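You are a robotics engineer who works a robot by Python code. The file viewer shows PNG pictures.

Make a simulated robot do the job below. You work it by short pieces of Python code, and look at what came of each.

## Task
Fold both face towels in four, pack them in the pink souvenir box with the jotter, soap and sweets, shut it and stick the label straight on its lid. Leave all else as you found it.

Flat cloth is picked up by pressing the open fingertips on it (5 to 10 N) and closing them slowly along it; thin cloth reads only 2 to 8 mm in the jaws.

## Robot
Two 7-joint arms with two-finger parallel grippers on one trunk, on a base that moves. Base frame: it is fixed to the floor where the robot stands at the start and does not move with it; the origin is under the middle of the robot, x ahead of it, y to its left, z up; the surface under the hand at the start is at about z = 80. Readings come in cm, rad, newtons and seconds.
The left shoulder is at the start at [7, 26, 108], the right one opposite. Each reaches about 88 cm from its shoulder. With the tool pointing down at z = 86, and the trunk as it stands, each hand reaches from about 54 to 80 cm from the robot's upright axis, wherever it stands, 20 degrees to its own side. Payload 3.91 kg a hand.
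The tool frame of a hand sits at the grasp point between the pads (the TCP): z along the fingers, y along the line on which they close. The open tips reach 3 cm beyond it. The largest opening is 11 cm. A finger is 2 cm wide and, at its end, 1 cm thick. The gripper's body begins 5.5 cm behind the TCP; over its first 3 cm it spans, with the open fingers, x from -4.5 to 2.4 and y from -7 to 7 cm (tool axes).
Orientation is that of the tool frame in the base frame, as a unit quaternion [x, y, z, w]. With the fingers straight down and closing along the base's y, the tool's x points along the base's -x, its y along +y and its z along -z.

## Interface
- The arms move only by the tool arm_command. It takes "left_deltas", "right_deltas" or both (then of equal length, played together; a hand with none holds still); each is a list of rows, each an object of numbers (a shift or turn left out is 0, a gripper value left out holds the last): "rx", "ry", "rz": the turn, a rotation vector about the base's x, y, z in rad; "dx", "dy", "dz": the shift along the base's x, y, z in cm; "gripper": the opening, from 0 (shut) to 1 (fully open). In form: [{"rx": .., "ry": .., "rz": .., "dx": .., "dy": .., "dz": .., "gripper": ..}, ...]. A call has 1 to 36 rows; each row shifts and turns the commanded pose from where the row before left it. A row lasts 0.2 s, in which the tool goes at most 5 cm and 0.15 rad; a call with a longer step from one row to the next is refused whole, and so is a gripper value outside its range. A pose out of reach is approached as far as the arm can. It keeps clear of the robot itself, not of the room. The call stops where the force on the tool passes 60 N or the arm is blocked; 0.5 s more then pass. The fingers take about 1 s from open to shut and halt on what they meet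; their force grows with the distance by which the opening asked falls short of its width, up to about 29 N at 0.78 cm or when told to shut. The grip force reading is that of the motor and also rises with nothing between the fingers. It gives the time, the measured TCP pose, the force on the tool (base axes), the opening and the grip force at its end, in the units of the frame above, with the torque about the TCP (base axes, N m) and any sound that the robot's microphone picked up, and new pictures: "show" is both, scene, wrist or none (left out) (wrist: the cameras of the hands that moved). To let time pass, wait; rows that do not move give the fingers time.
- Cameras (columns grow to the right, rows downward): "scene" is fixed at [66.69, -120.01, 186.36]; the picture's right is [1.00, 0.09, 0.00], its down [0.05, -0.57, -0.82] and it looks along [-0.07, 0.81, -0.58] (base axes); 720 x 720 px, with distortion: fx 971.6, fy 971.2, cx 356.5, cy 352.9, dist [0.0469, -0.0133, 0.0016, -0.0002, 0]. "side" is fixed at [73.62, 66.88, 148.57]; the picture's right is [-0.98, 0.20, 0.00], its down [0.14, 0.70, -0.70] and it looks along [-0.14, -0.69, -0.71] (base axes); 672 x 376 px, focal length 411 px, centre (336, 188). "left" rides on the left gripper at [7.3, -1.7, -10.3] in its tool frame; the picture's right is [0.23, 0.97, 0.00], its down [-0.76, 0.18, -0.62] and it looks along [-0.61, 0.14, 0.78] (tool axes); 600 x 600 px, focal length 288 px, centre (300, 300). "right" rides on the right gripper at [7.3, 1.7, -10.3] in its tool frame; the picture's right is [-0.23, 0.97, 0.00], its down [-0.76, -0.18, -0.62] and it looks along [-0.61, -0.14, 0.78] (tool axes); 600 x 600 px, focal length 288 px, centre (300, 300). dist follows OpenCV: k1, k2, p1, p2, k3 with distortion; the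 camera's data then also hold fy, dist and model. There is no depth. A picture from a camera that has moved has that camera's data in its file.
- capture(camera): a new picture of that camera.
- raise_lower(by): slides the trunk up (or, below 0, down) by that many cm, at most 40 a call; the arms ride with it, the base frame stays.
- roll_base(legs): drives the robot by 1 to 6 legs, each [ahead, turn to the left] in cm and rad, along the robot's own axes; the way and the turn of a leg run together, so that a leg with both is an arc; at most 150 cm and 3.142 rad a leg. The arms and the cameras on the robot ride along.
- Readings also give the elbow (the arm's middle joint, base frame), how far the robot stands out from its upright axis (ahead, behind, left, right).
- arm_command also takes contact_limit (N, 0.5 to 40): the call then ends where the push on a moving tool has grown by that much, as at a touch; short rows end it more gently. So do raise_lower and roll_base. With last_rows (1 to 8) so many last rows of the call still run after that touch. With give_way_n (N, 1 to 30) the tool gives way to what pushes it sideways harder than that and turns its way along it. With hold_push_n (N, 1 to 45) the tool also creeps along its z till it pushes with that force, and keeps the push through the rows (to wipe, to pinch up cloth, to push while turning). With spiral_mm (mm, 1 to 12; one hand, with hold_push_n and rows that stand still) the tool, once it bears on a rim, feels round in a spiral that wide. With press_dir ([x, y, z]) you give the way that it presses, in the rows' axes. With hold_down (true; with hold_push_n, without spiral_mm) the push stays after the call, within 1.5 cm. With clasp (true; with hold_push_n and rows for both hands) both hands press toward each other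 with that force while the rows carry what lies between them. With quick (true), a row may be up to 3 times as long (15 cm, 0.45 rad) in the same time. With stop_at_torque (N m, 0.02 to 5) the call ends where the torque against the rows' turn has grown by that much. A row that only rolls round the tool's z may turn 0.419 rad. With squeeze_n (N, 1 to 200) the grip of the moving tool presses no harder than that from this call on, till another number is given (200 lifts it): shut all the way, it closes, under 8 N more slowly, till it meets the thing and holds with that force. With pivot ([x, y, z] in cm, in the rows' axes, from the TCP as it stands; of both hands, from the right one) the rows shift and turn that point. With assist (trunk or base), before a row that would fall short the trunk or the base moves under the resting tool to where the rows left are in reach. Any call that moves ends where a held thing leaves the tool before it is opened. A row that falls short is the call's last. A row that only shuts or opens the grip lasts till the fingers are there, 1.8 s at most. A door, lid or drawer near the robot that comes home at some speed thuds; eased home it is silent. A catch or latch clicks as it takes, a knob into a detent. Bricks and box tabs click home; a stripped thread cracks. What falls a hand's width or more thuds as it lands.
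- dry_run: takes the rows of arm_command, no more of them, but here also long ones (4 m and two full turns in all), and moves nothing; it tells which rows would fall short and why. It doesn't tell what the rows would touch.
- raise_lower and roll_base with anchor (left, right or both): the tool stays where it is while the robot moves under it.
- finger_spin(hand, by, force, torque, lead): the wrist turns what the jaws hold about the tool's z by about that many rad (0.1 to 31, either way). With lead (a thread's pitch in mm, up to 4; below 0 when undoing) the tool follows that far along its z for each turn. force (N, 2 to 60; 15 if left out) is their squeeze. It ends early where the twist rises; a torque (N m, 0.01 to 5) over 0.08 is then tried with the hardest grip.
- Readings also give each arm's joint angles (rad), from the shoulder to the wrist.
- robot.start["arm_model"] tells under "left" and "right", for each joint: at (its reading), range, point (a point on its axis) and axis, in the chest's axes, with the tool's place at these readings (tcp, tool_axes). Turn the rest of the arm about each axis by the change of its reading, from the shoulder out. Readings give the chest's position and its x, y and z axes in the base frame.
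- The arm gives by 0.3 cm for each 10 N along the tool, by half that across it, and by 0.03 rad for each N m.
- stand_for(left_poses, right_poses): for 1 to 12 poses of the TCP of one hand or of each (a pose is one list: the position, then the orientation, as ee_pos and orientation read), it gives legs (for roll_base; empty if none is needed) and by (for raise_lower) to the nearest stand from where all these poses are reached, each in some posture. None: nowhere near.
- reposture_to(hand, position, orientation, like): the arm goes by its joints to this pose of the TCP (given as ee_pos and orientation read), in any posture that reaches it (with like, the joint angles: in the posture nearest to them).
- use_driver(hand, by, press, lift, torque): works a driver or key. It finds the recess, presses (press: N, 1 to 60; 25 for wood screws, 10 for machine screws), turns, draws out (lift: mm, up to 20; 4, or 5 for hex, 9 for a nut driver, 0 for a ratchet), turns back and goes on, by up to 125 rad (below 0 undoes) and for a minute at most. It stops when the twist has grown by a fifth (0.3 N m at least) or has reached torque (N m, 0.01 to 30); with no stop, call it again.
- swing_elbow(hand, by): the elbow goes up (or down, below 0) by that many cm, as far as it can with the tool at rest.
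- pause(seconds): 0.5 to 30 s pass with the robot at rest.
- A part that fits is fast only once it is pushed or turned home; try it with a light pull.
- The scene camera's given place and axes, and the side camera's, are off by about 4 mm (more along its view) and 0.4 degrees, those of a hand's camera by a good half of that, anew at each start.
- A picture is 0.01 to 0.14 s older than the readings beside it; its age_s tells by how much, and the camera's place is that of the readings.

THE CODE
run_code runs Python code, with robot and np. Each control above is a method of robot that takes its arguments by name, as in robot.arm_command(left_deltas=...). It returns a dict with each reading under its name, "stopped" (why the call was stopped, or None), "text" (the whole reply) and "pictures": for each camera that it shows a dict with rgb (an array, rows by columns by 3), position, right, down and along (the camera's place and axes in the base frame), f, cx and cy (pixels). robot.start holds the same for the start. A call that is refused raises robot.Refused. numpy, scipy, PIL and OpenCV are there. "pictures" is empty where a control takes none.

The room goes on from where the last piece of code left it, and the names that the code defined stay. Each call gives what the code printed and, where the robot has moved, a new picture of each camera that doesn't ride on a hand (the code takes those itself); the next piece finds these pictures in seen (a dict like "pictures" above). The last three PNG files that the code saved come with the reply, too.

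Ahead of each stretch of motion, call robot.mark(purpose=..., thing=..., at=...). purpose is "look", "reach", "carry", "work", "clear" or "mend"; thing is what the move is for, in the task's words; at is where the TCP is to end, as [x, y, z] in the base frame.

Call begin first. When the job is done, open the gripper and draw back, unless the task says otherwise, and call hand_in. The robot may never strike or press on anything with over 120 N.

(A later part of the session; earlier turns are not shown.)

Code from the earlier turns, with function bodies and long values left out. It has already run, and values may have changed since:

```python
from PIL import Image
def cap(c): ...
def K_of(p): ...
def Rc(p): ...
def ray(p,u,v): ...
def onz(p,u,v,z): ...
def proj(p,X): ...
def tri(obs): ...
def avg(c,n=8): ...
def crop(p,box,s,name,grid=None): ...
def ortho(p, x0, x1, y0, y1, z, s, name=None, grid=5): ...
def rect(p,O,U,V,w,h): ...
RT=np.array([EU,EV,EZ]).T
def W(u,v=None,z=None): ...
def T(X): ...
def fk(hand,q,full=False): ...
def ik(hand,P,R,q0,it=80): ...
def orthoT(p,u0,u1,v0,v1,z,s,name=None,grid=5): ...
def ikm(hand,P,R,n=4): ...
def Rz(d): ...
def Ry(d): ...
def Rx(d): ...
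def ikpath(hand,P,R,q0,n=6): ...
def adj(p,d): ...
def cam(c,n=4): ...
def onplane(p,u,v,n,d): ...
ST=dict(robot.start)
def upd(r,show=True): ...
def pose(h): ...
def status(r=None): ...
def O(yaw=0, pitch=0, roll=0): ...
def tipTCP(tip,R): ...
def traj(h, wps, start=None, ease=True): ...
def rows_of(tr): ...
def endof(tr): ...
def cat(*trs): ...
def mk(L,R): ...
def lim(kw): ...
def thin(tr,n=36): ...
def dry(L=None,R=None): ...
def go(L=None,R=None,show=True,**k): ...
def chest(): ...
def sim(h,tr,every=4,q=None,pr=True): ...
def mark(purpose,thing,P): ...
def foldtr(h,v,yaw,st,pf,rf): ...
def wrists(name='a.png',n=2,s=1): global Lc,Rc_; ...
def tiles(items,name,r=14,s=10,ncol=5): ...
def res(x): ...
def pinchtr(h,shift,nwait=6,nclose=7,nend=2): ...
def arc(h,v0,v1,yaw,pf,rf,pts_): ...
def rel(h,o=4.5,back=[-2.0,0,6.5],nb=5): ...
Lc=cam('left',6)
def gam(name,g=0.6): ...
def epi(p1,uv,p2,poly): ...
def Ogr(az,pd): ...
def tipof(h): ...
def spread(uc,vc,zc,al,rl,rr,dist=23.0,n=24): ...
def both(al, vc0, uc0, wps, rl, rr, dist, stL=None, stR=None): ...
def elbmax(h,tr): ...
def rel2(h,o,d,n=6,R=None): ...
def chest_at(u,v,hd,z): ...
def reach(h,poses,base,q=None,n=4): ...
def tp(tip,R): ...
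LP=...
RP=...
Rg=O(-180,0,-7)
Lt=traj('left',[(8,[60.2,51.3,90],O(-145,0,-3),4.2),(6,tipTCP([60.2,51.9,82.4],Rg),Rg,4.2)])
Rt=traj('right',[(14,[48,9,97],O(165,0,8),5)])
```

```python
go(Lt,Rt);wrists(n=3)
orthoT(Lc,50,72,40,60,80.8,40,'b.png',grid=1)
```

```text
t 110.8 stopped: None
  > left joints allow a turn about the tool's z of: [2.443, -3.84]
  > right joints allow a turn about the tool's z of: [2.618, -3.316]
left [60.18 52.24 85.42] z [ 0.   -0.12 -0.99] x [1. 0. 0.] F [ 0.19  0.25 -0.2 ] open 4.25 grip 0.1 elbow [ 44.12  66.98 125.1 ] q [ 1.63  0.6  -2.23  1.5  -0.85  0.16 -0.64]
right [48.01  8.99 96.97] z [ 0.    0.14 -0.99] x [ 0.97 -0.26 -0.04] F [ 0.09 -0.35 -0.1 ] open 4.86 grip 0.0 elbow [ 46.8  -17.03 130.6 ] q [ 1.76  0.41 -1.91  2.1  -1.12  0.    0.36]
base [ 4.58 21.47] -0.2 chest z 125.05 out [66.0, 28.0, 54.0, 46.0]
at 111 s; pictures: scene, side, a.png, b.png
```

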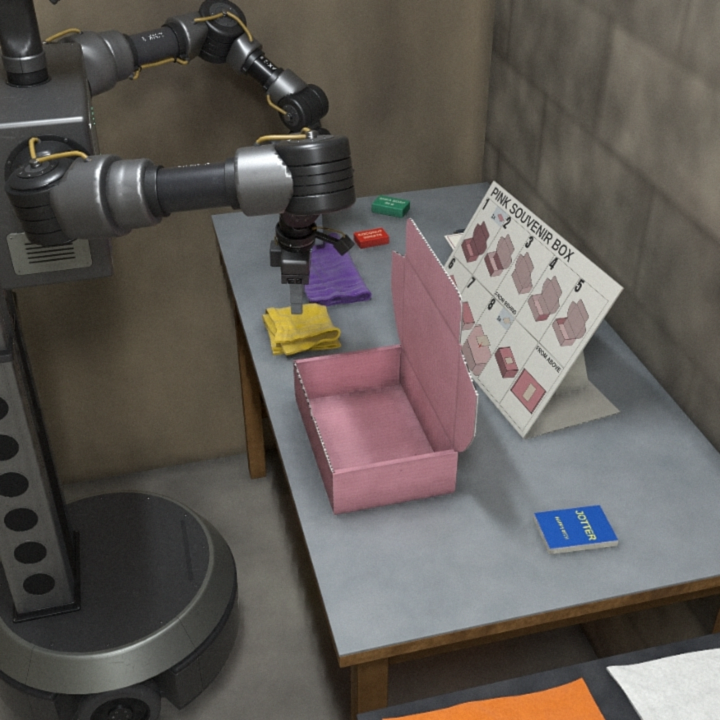

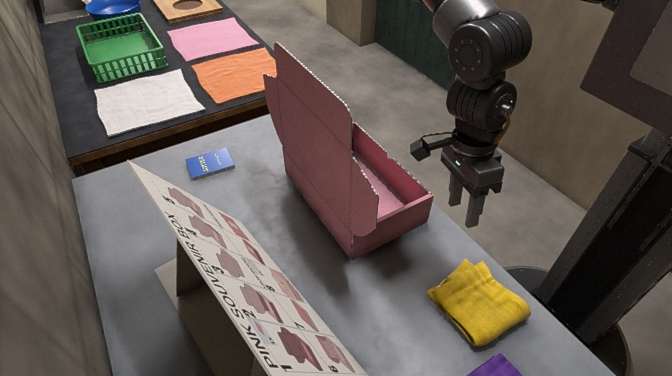

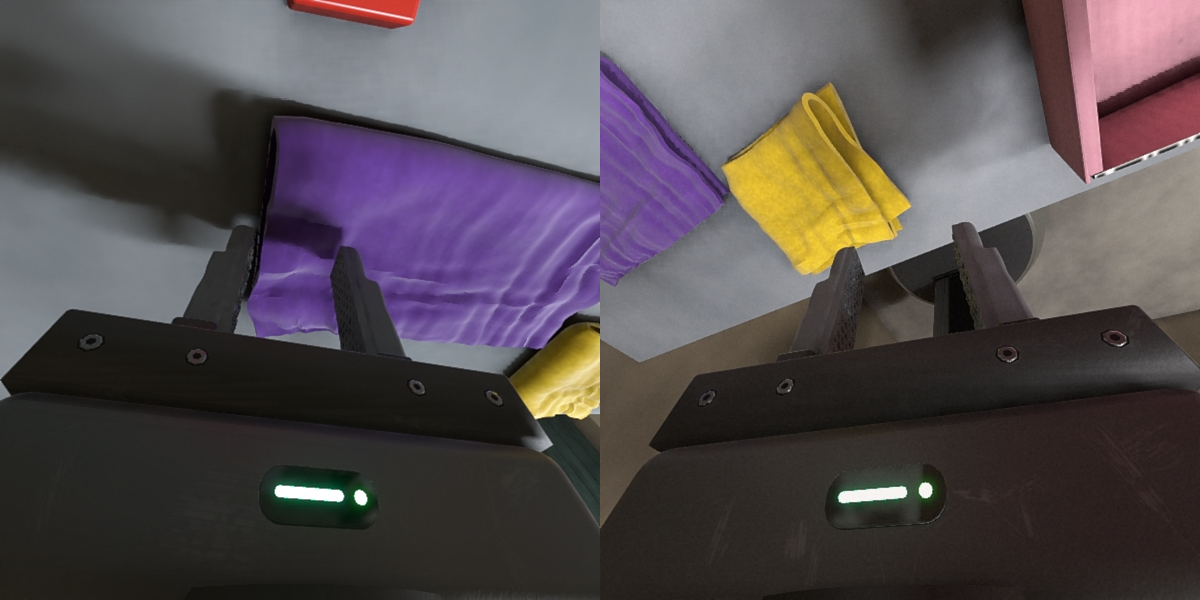

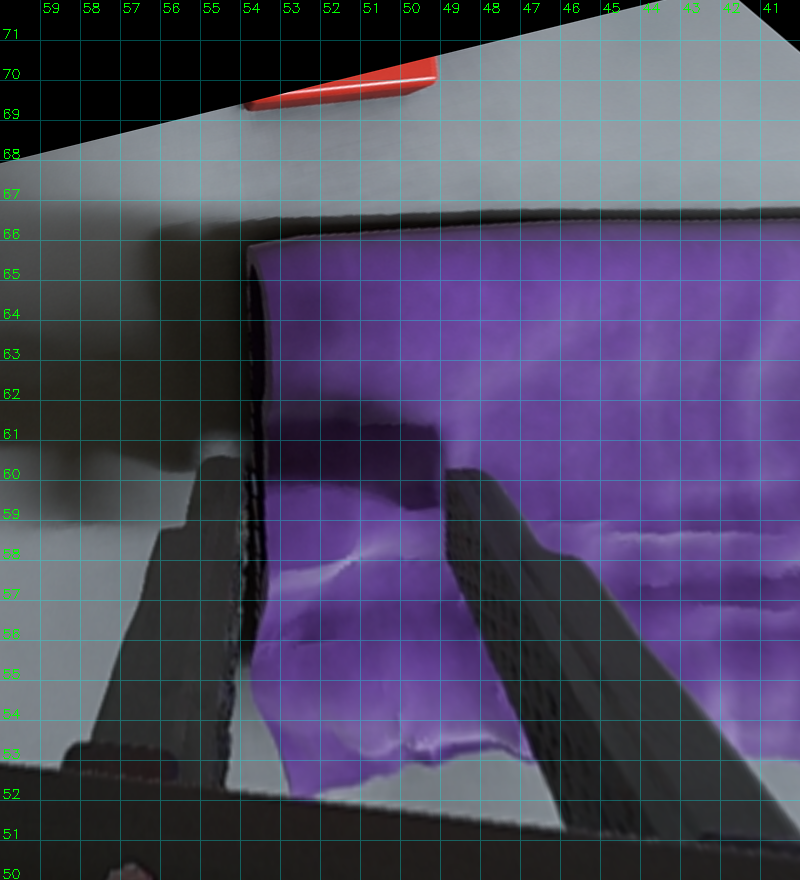

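```python
mark('work','purple face towel',[60.2,50.8,83.4])
go(traj('left',[(3,tipTCP([60.0,52.0,81.0],Rg),Rg,None)]),None,show=False);t0=T(ST['left_wrist_torque']);f0=T(ST['left_contact_force'])
r=upd(robot.arm_command(left_deltas=[{}]*9,hold_push_n=10));t1=T(ST['left_wrist_torque']);print(t0,f0,t1)
wrists()
```

```text
t 113.8 stopped: None
  > left joints allow a turn about the tool's z of: [2.443, -4.014]
left [60.04 52.19 83.34] z [ 0.   -0.12 -0.99] x [ 1. -0.  0.] F [-1.54  2.87 11.7 ] open 4.16 grip 0.1 elbow [ 44.36  66.47 123.6 ] q [ 1.58  0.59 -2.23  1.46 -0.83  0.15 -0.67]
right [47.9   8.95 97.01] z [ 0.    0.14 -0.99] x [ 0.97 -0.26 -0.04] F [ 0.28 -0.42 -0.2 ] open 4.86 grip 0.1 elbow [ 46.8  -17.03 130.6 ] q [ 1.76  0.41 -1.91  2.1  -1.12 -0.    0.36]
base [ 4.58 21.47] -0.2 chest z 125.05 out [66.0, 28.0, 53.0, 46.0]
[-0.04 -0.07  0.01] [-0.41  0.04 -0.2 ] [ 0.22  0.07 -0.03]
at 114 s; pictures: scene, side, a.png
```

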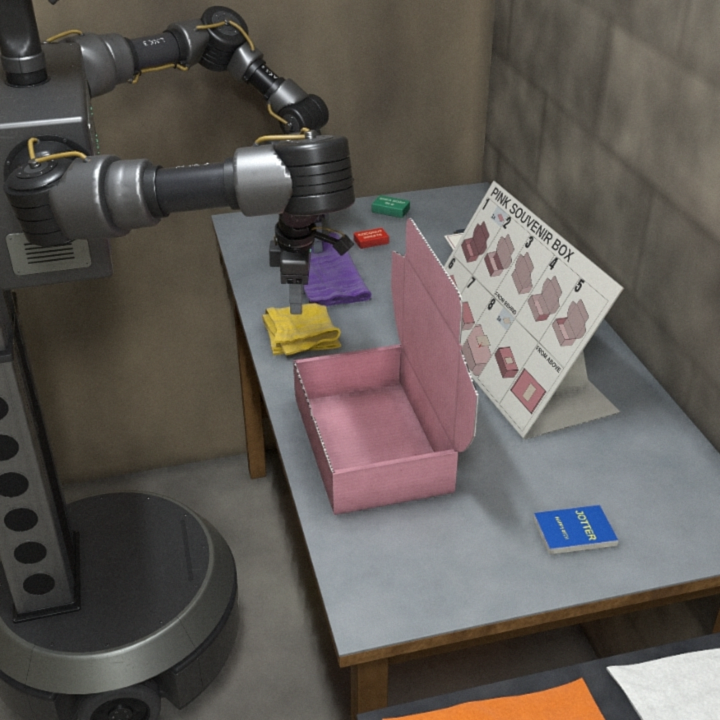

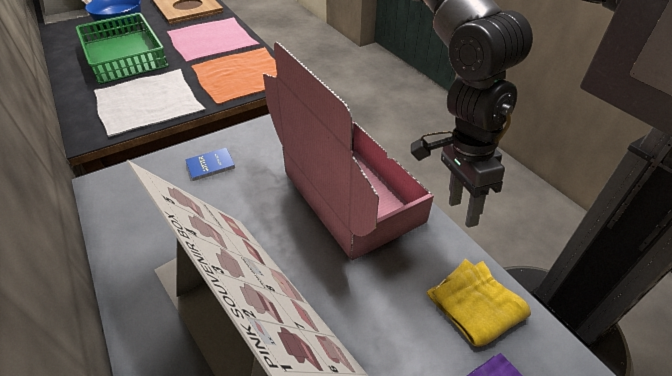

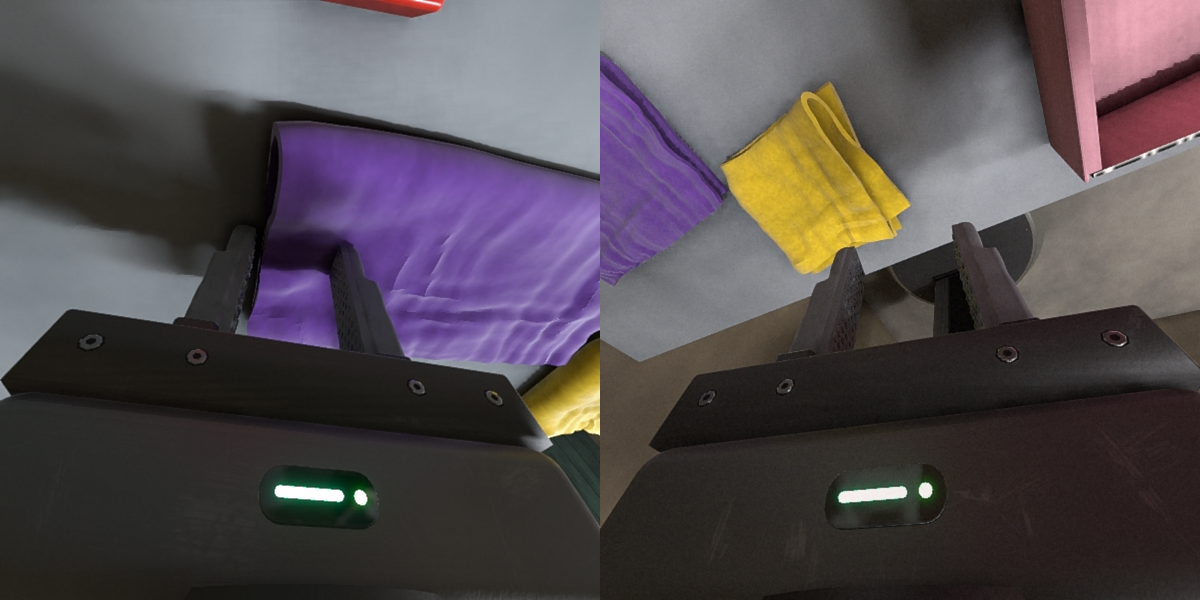

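```python
tip=tipof('left');Ra,Rb=O(-180,0,-9),O(-180,0,-13)
Lt=traj('left',[(1,None,None,None),(3,tipTCP(tip+[0,-0.6,0],Ra),Ra,3.0),(3,tipTCP(tip+[0,-1.15,0],Rb),Rb,1.85),(4,tipTCP(tip+[0,-1.55,0.03],Rb),Rb,0),(3,None,None,None)],ease=False)
go(Lt,None,hold_push_n=10);wrists('b.png')
if ST['left_opening']>0.78:
    R=O(-180,0,-2)
    go(traj('left',[(5,tipTCP([60.1,48.8,84.6],R),R,None)]),None);wrists(n=3)
S=cam('scene');crop(S,(260,190,400,330),6,'c.png',20)
```

```text
t 117.4 stopped: None
  > left joints allow a turn about the tool's z of: [2.443, -4.014]
left [60.16 51.03 83.39] z [-0.   -0.23 -0.97] x [ 1.  0. -0.] F [-0.31  2.44  9.2 ] open 0.88 grip 21.4 elbow [ 43.62  67.69 122.8 ] q [ 1.56  0.63 -2.19  1.45 -0.77  0.21 -0.69]
right [47.92  8.98 97.01] z [ 0.    0.14 -0.99] x [ 0.97 -0.26 -0.04] F [ 0.06 -0.13  0.  ] open 4.86 grip 0.1 elbow [ 46.8  -17.03 130.6 ] q [ 1.76  0.41 -1.91  2.1  -1.12  0.    0.36]
base [ 4.58 21.47] -0.2 chest z 125.05 out [66.0, 28.0, 54.0, 46.0]
t 118.8 stopped: None
  > left joints allow a turn about the tool's z of: [2.618, -3.665]
left [60.02 48.77 87.14] z [-0.   -0.04 -1.  ] x [ 1. -0. -0.] F [ 0.    0.32 -0.3 ] open 0.76 grip 17.1 elbow [ 45.78  63.86 126.3 ] q [ 1.66  0.51 -2.2   1.55 -0.96  0.11 -0.53]
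right [48.    8.95 96.97] z [ 0.    0.14 -0.99] x [ 0.97 -0.26 -0.04] F [ 0.25 -0.51 -0.2 ] open 4.86 grip 0.0 elbow [ 46.8  -17.03 130.6 ] q [ 1.76  0.41 -1.91  2.1  -1.12  0.    0.36]
base [ 4.58 21.47] -0.2 chest z 125.05 out [66.0, 28.0, 51.0, 46.0]
at 119 s; pictures: scene, side, b.png, a.png, c.png
```

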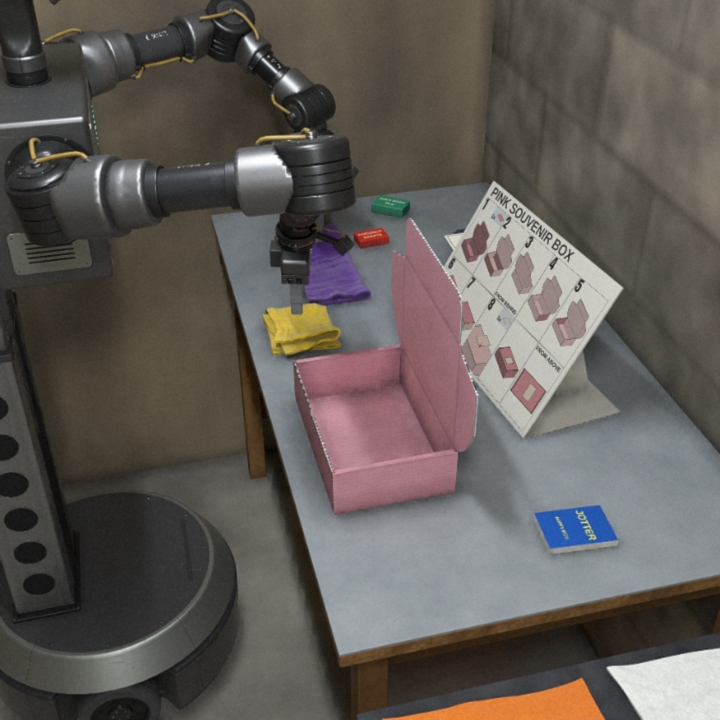

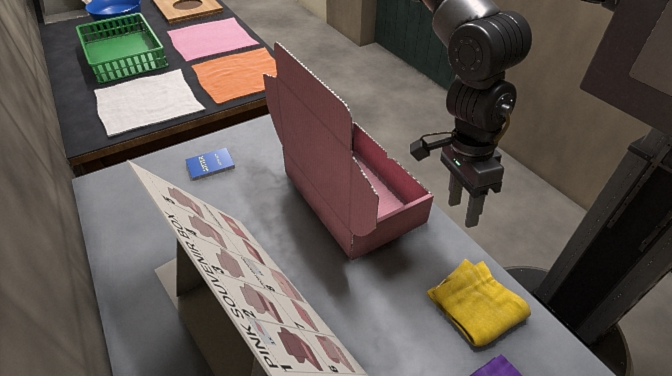

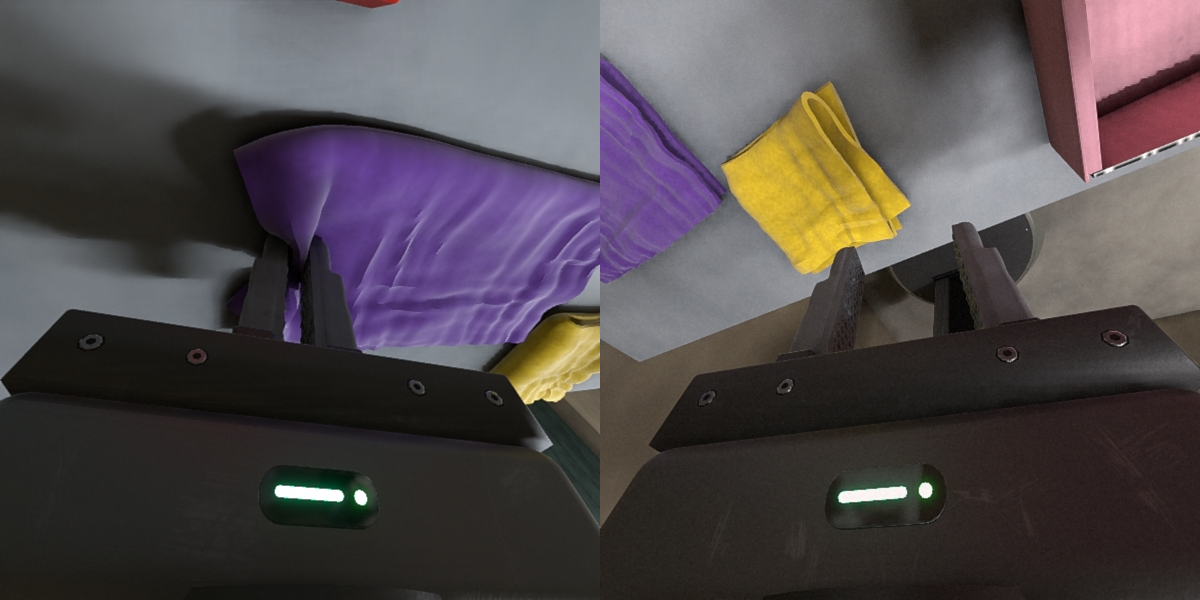

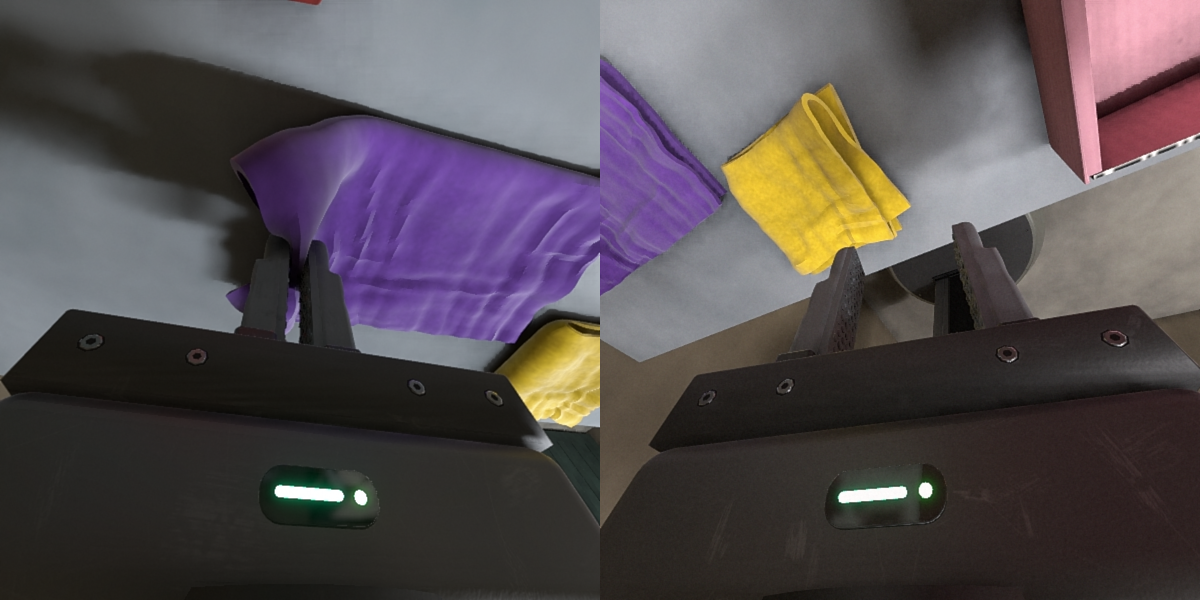

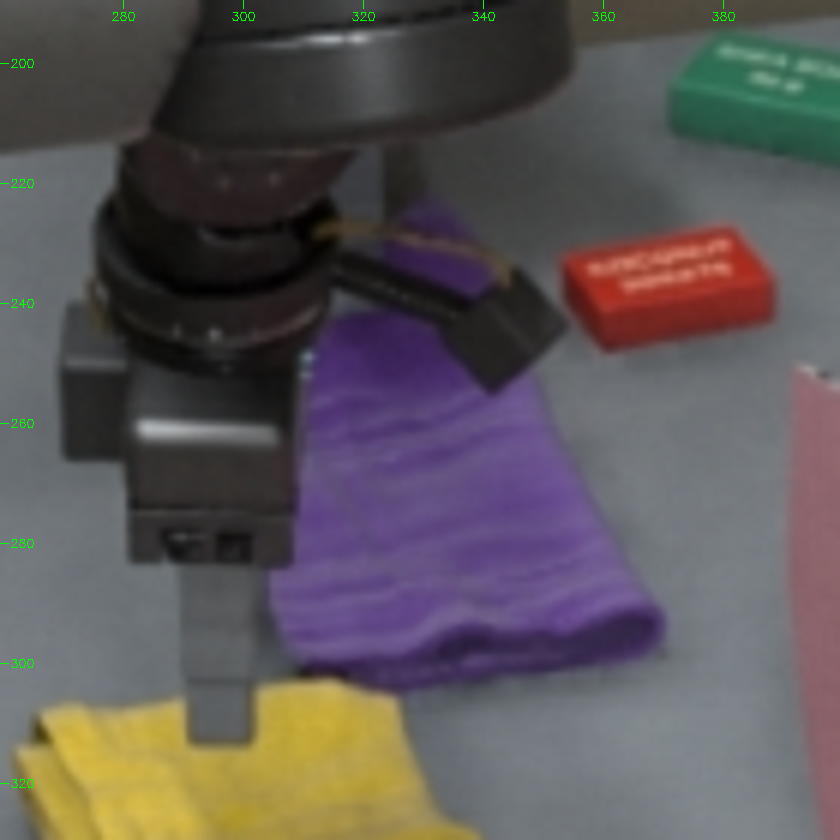

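```python
crop(Lc,(180,100,380,340),4,'c.png',20);gam('c.png',0.5)
w=[]
for n,v,z,f in [(4,45.3,88.0,.25),(3,41,88.7,.55),(3,36.3,87.0,.85),(5,32.4,83.9,1)]:
    R=O(-180,3*f,28*f);w.append((n,tipTCP([60.2,v,z],R),R,None))
Lt=traj('left',w);t=robot.dry_run(**mk(Lt,None))['text'];print(t)
```

```text
every row is in reach
at 119 s; pictures: scene, side, c.png
```

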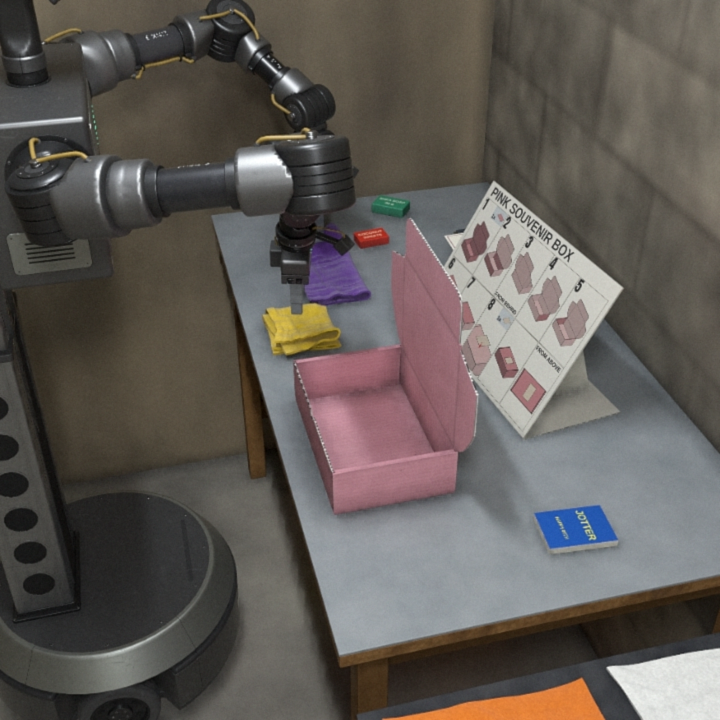

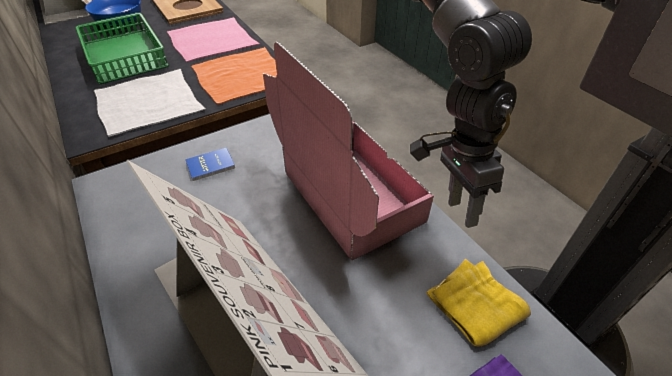

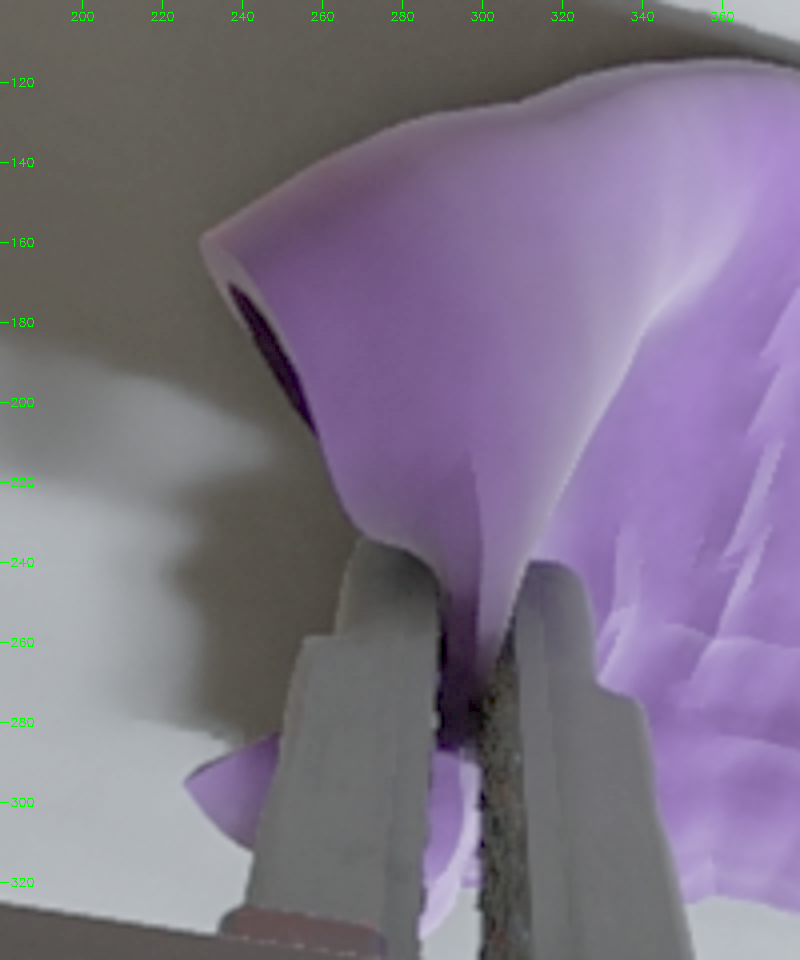

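```python
mark('work','purple face towel',Lt[0][-1])
go(Lt,None);wrists(n=3)
Image.fromarray(np.hstack([orthoT(Lc,50,72,22,46,81,28,grid=2),orthoT(Rc_,50,72,22,46,81,28,grid=2)])).save('c.png')
```

```text
t 122.2 stopped: None
  > left joints allow a turn about the tool's z of: [2.793, -3.316]
left [60.   30.99 86.55] z [ 0.05  0.47 -0.88] x [ 1.   -0.03  0.04] F [0.04 0.41 0.3 ] open 0.75 grip 17.0 elbow [ 47.27  35.15 122.7 ] q [ 1.57 -0.27 -2.33  1.06 -1.36  0.2  -0.26]
right [48.    8.97 96.96] z [ 0.    0.14 -0.99] x [ 0.97 -0.26 -0.04] F [ 0.31 -0.32 -0.2 ] open 4.86 grip 0.1 elbow [ 46.8  -17.03 130.6 ] q [ 1.76  0.41 -1.91  2.1  -1.12  0.    0.36]
base [ 4.58 21.47] -0.2 chest z 125.04 out [65.0, 28.0, 33.0, 46.0]
at 122 s; pictures: scene, side, a.png, c.png
```

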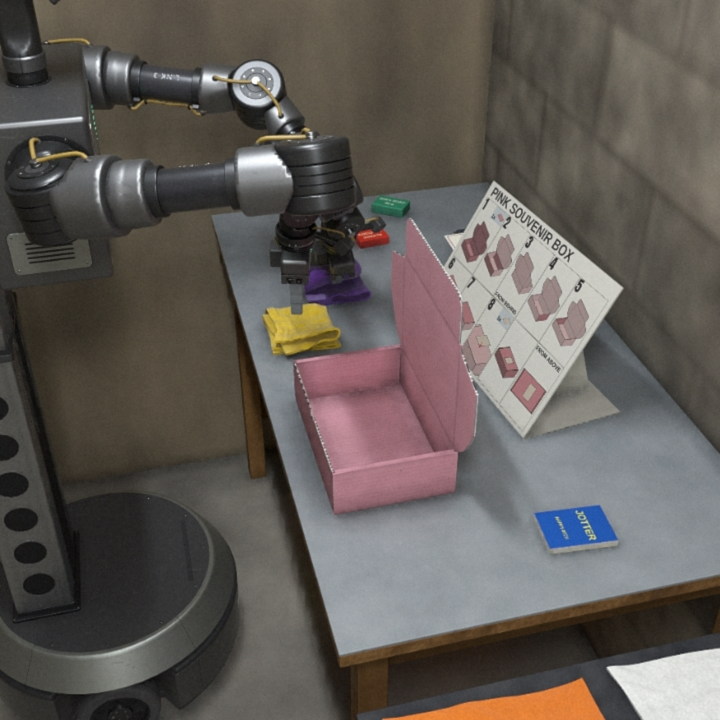

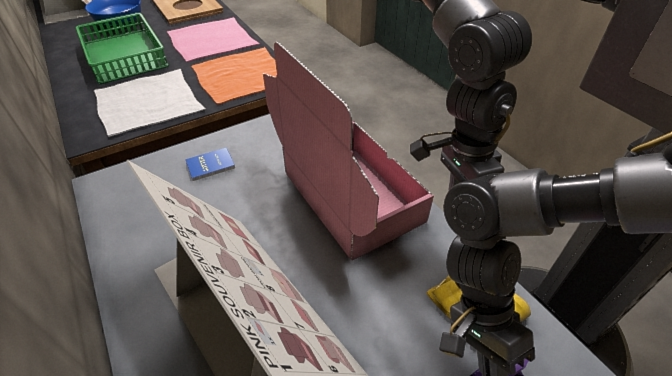

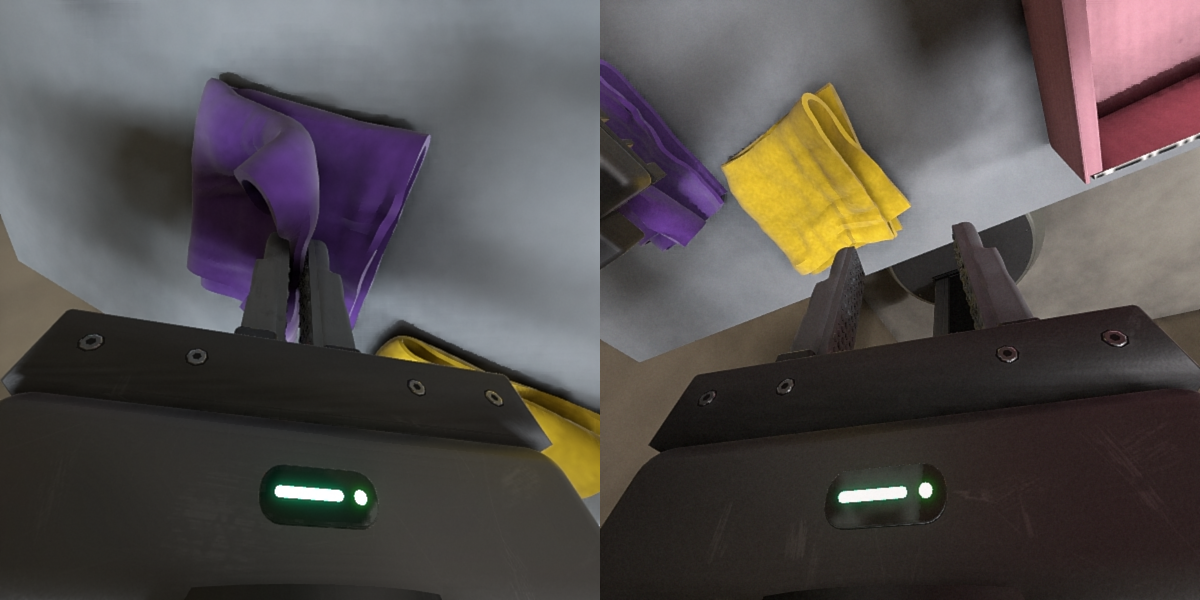

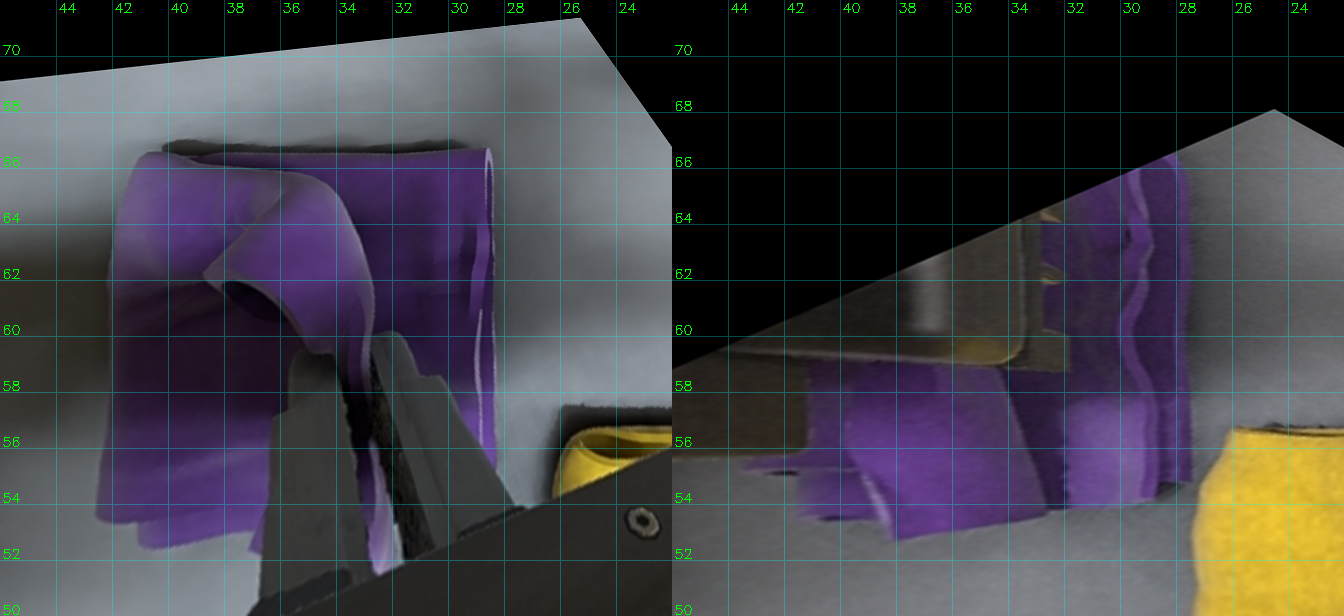

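```python
P,R=pose('left');y=R[:,1]*np.sign(R[2,1]);o0=ST['left_opening']
P0_=P+[0,-0.4,-0.2];P1=P0_+y*(5.0-o0)/2*0.9
Lt=cat(traj('left',[(2,P0_,None,None)]),traj('left',[(4,P1,None,5.0),(1,None,None,None),(6,P1+[0,-4.6,1.2],O(-180,3,14),None),(5,P1+[0,-2,8],O(-180,2,2),None)],start=(P0_,R,o0)))
t=robot.dry_run(**mk(Lt,None))['text'];print(t,lim(mk(Lt,None)));assert 'every row' in t
mark('clear','purple face towel',Lt[0][-1])
go(Lt,None);wrists(n=3)
Image.fromarray(np.hstack([orthoT(Lc,50,72,22,46,81.5,28,grid=2),orthoT(Rc_,50,72,22,46,81.5,28,grid=2)])).save('c.png')
```

```text
every row is in reach {'left_deltas': (18, np.float64(2.08), np.float64(0.049))}
t 126.1 stopped: None
  > left joints allow a turn about the tool's z of: [2.967, -3.316]
left [60.08 30.34 95.26] z [ 0.03  0.04 -1.  ] x [ 1.   -0.    0.03] F [-0.06  0.13 -0.1 ] open 5.04 grip 0.1 elbow [ 49.    48.85 130.6 ] q [ 1.76  0.11 -2.04  1.49 -1.17  0.18 -0.19]
right [47.99  9.02 96.97] z [ 0.    0.14 -0.99] x [ 0.97 -0.26 -0.04] F [ 0.25 -0.51  0.1 ] open 4.86 grip 0.0 elbow [ 46.8  -17.03 130.6 ] q [ 1.76  0.41 -1.91  2.1  -1.12 -0.    0.36]
base [ 4.58 21.47] -0.2 chest z 125.06 out [65.0, 28.0, 35.0, 46.0]
at 126 s; pictures: scene, side, a.png, c.png
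```

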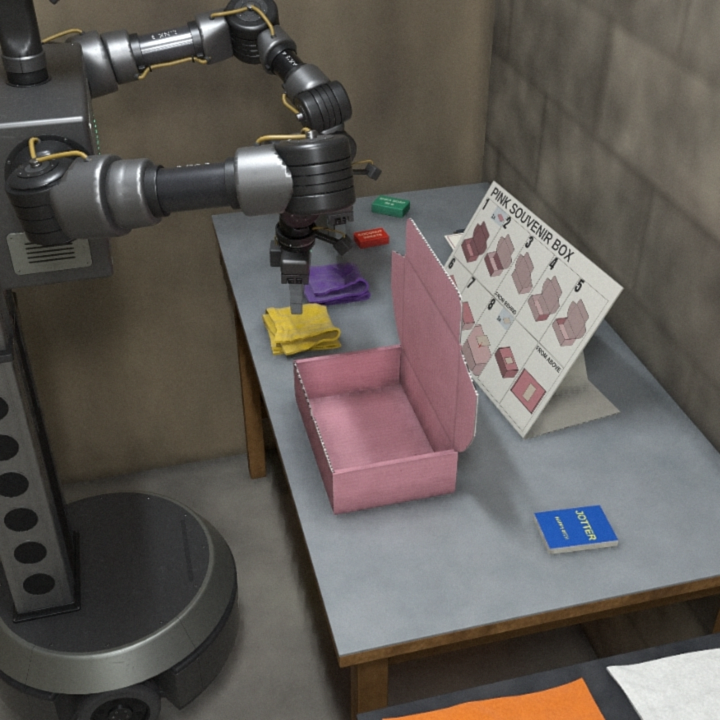

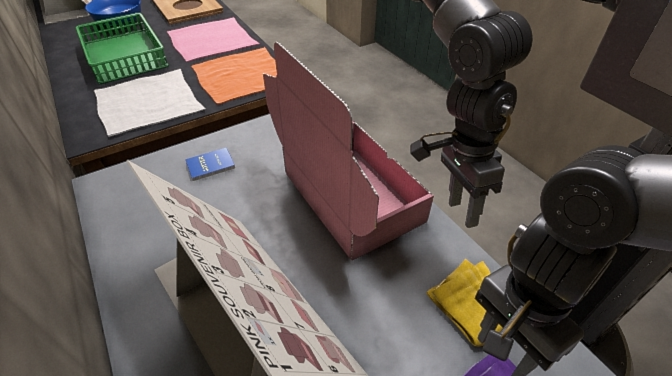

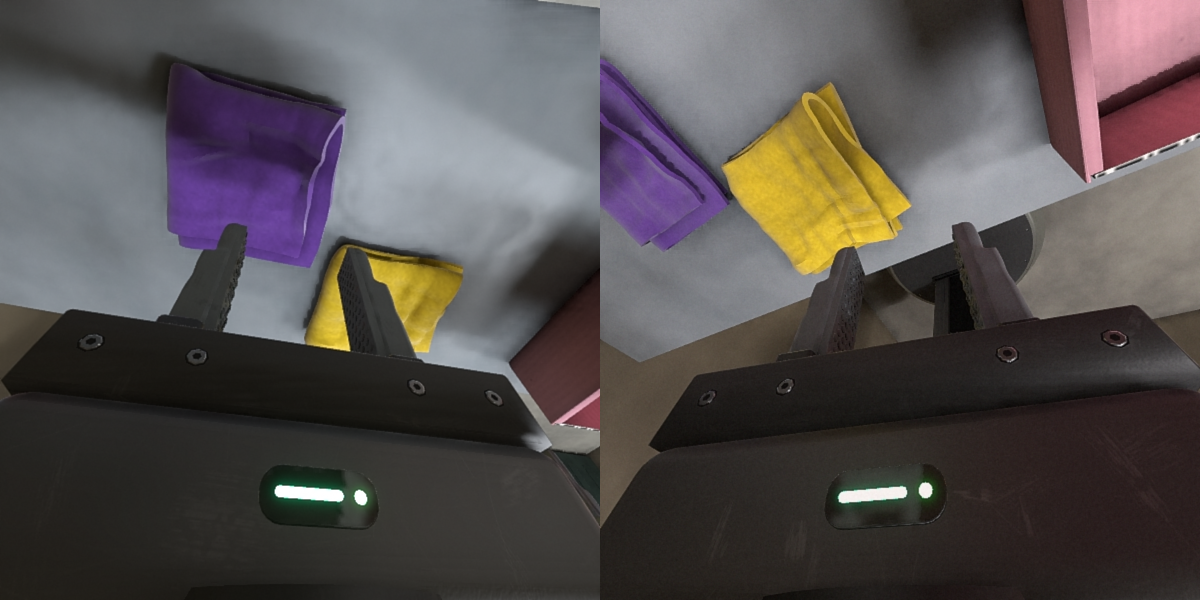

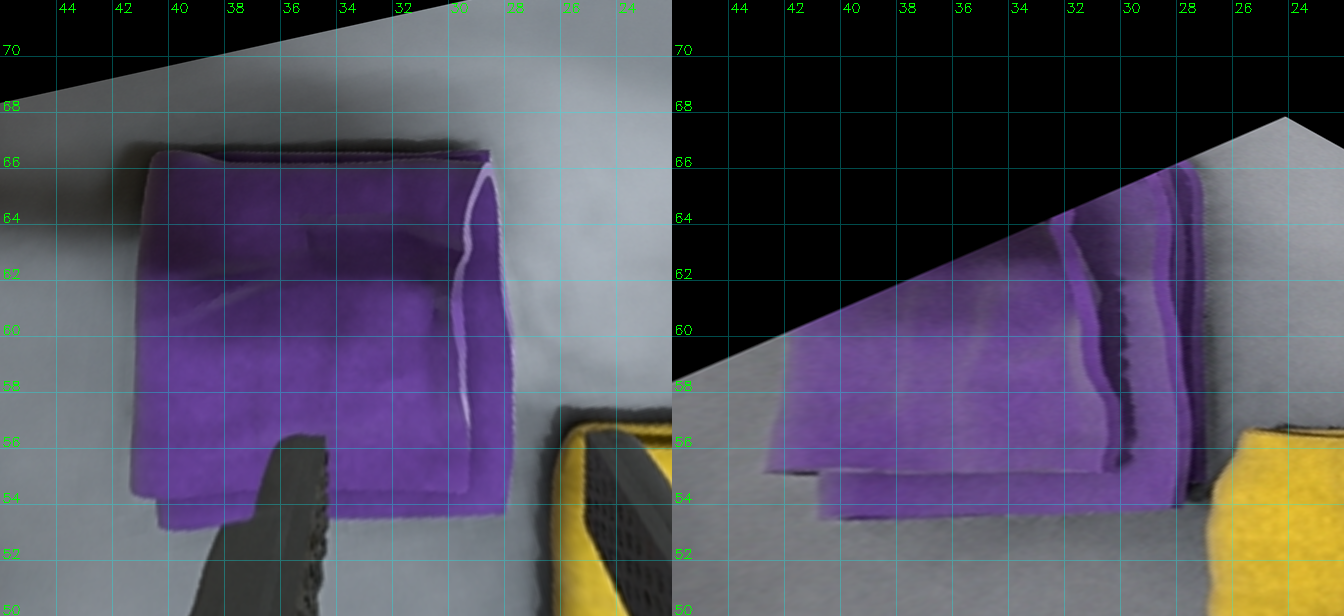

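```python
RgL=O(-180,0,-10);RgR=O(180,0,-10)
Lt=traj('left',[(6,[60.1,39.6,90],O(-180,0,-7),4.4),(6,tipTCP([60.1,39.7,84.5],RgL),RgL,None)])
Rt=traj('right',[(7,[50.2,23,91],O(180,0,-5),4.4),(5,tipTCP([50.2,25.0,84.5],RgR),RgR,None)])
L2_=traj('left',[(4,tipTCP([60.1,39.7,80.6],RgL),None,None)],start=endof(Lt));R2_=traj('right',[(4,tipTCP([50.2,25,80.6],RgR),None,None)],start=endof(Rt))
t=robot.dry_run(**mk(cat(Lt,L2_),cat(Rt,R2_)))['text'];print(t,lim(mk(Lt,Rt)));assert 'every row' in t
mark('reach','folded face towels',R2_[0][-1])
go(Lt,Rt);wrists(n=3)
Image.fromarray(np.hstack([orthoT(Lc,50,72,26,48,81.3,28,grid=2),orthoT(Rc_,40,62,10,32,81.3,28,grid=2)])).save('c.png')
```

```text
every row is in reach {'left_deltas': (12, np.float64(2.5), np.float64(0.033)), 'right_deltas': (12, np.float64(3.02), np.float64(0.059))}
t 129.2 stopped: None
  > left joints allow a turn about the tool's z of: [2.793, -3.665]
  > right joints allow a turn about the tool's z of: [2.967, -3.142]
left [60.07 40.19 87.43] z [ 0.   -0.17 -0.99] x [1. 0. 0.] F [ 0.13  0.06 -0.4 ] open 4.44 grip 0.0 elbow [ 46.97  61.22 124.4 ] q [ 1.59  0.44 -2.06  1.54 -0.94  0.11 -0.45]
right [50.19 25.46 87.46] z [-0.   -0.17 -0.99] x [ 1.    0.   -0.01] F [-0.22  0.29  0.1 ] open 4.56 grip 0.0 elbow [ 46.85   9.13 124.3 ] q [ 1.59 -0.29 -2.07  1.35 -1.25  0.14  0.07]
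base [ 4.58 21.47] -0.2 chest z 125.06 out [66.0, 28.0, 48.0, 33.0]
at 129 s; pictures: scene, side, a.png, c.png
```

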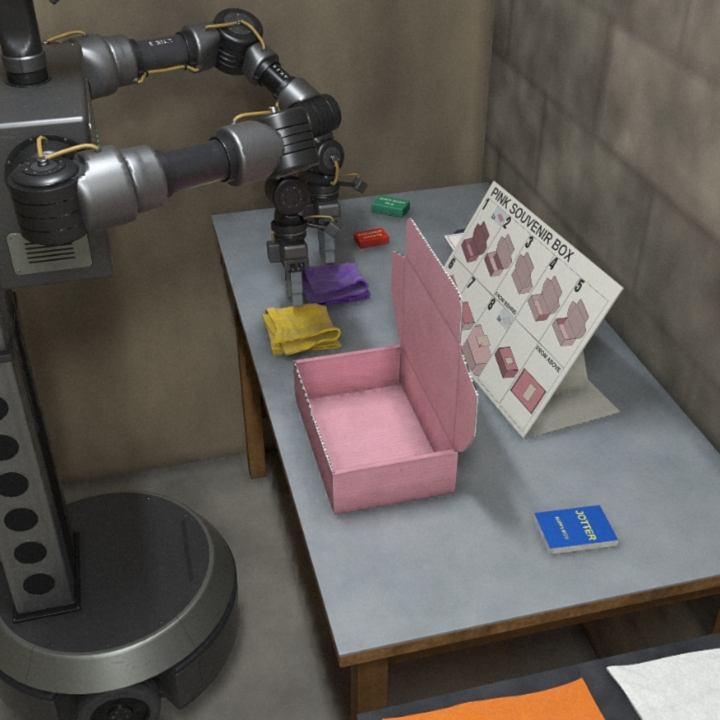

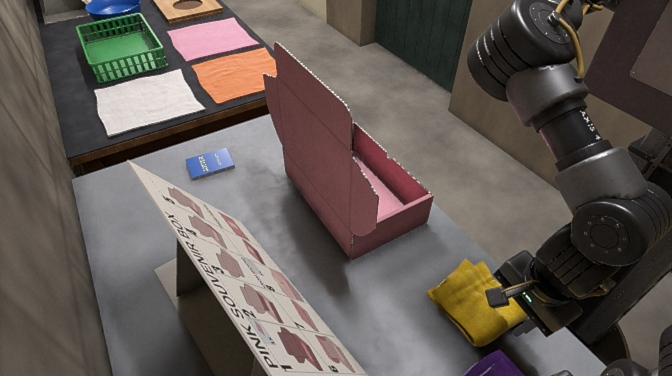

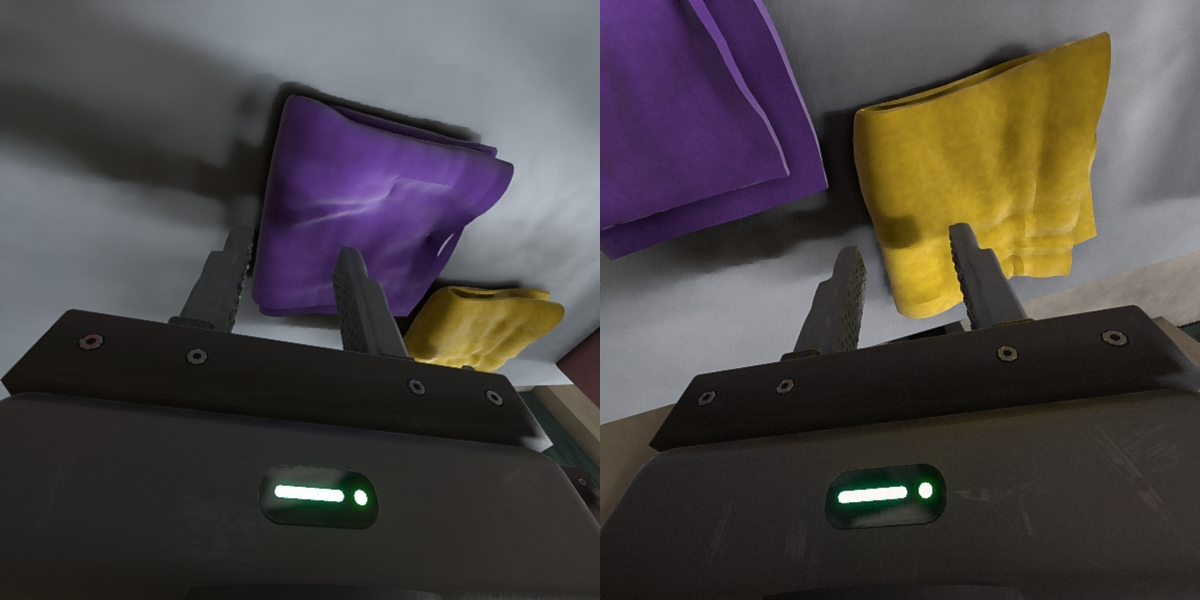

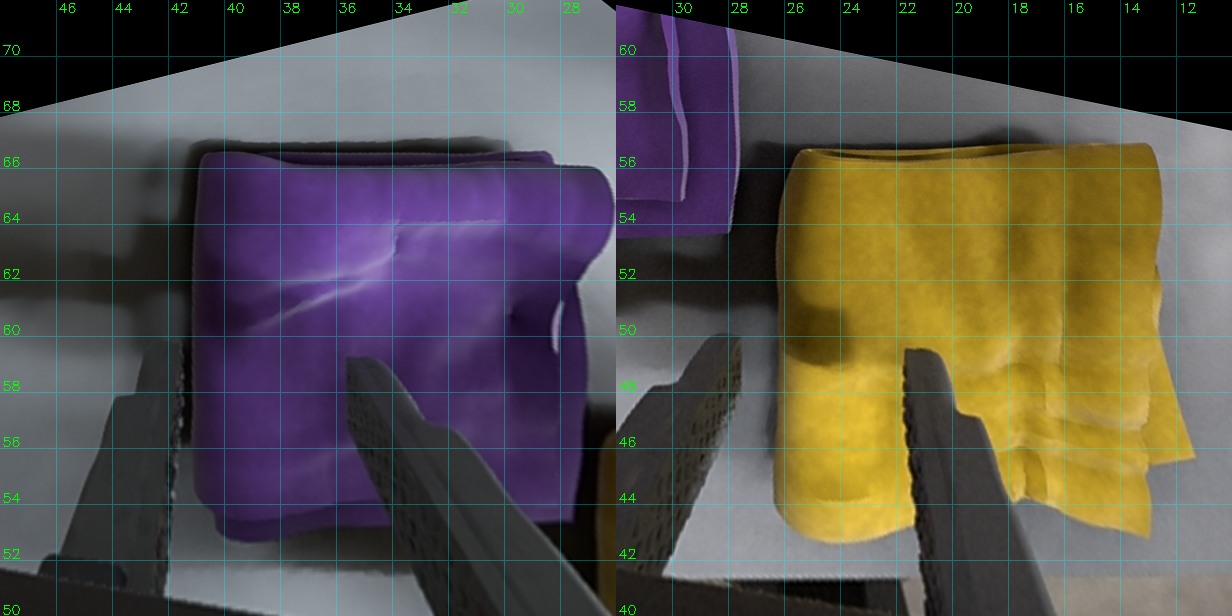

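```python
go(traj('left',[(6,tipTCP([60.0,39.85,81.1],RgL),RgL,None)]),traj('right',[(6,tipTCP([50.0,25.0,81.1],RgR),RgR,None)]))
r=upd(robot.arm_command(left_deltas=[{}]*5,right_deltas=[{}]*5,hold_push_n=5));wrists('b.png')
print(T(ST['left_wrist_torque']),T(ST['right_wrist_torque']))
def cl(h,sh):
    P,R=pose(h);return traj(h,[(9,P+[0,-sh,sh*0.15],None,0),(3,None,None,None)],ease=False)
go(cl('left',1.5),cl('right',1.5));wrists(n=3)
```

```text
t 130.7 stopped: None
  > left joints allow a turn about the tool's z of: [2.618, -3.665]
  > right joints allow a turn about the tool's z of: [2.967, -3.142]
left [60.02 40.39 84.1 ] z [ 0.   -0.17 -0.99] x [1. 0. 0.] F [-0.5   0.07  1.1 ] open 4.44 grip 0.1 elbow [ 47.09  60.64 122.4 ] q [ 1.55  0.42 -2.11  1.49 -0.87  0.1  -0.48]
right [50.03 25.52 84.18] z [ 0.   -0.17 -0.99] x [1. 0. 0.] F [-0.18  0.7   0.8 ] open 4.56 grip 0.0 elbow [ 46.48   9.89 122.1 ] q [ 1.54 -0.32 -2.14  1.31 -1.2   0.12  0.07]
base [ 4.58 21.47] -0.2 chest z 124.7 out [66.0, 28.0, 47.0, 33.0]
t 132.2 stopped: None
  > left joints allow a turn about the tool's z of: [2.618, -3.665]
  > right joints allow a turn about the tool's z of: [2.967, -3.142]
left [60.   40.36 83.86] z [ 0.   -0.17 -0.98] x [1. 0. 0.] F [-0.08  0.67  2.8 ] open 4.44 grip 0.1 elbow [ 47.06  60.55 122.2 ] q [ 1.54  0.42 -2.11  1.49 -0.87  0.1  -0.48]
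right [49.98 25.47 83.89] z [ 0.   -0.17 -0.98] x [1. 0. 0.] F [0.24 0.98 2.5 ] open 4.55 grip 0.0 elbow [ 46.48   9.89 121.9 ] q [ 1.54 -0.32 -2.14  1.31 -1.2   0.12  0.07]
base [ 4.58 21.47] -0.2 chest z 124.7 out [66.0, 28.0, 47.0, 33.0]
[-0.1  -0.02 -0.02] [-0.1  -0.04  0.02]
t 134.8 stopped: None
  > left joints allow a turn about the tool's z of: [2.793, -3.665]
  > right joints allow a turn about the tool's z of: [2.967, -3.142]
left [60.05 38.92 84.07] z [ 0.   -0.18 -0.98] x [ 1. -0.  0.] F [-0.39  1.62  4.5 ] open 0.82 grip 29.0 elbow [ 47.39  59.69 122.1 ] q [ 1.54  0.4  -2.09  1.49 -0.87  0.1  -0.46]
right [50.   24.02 84.26] z [ 0.   -0.17 -0.99] x [1. 0. 0.] F [0.86 2.45 8.1 ] open 0.86 grip 27.9 elbow [ 47.09   8.3  122.3 ] q [ 1.55 -0.28 -2.13  1.37 -1.19  0.1   0.08]
base [ 4.58 21.47] -0.2 chest z 124.7 out [66.0, 28.0, 46.0, 33.0]
at 135 s; pictures: scene, side, b.png, a.png
```

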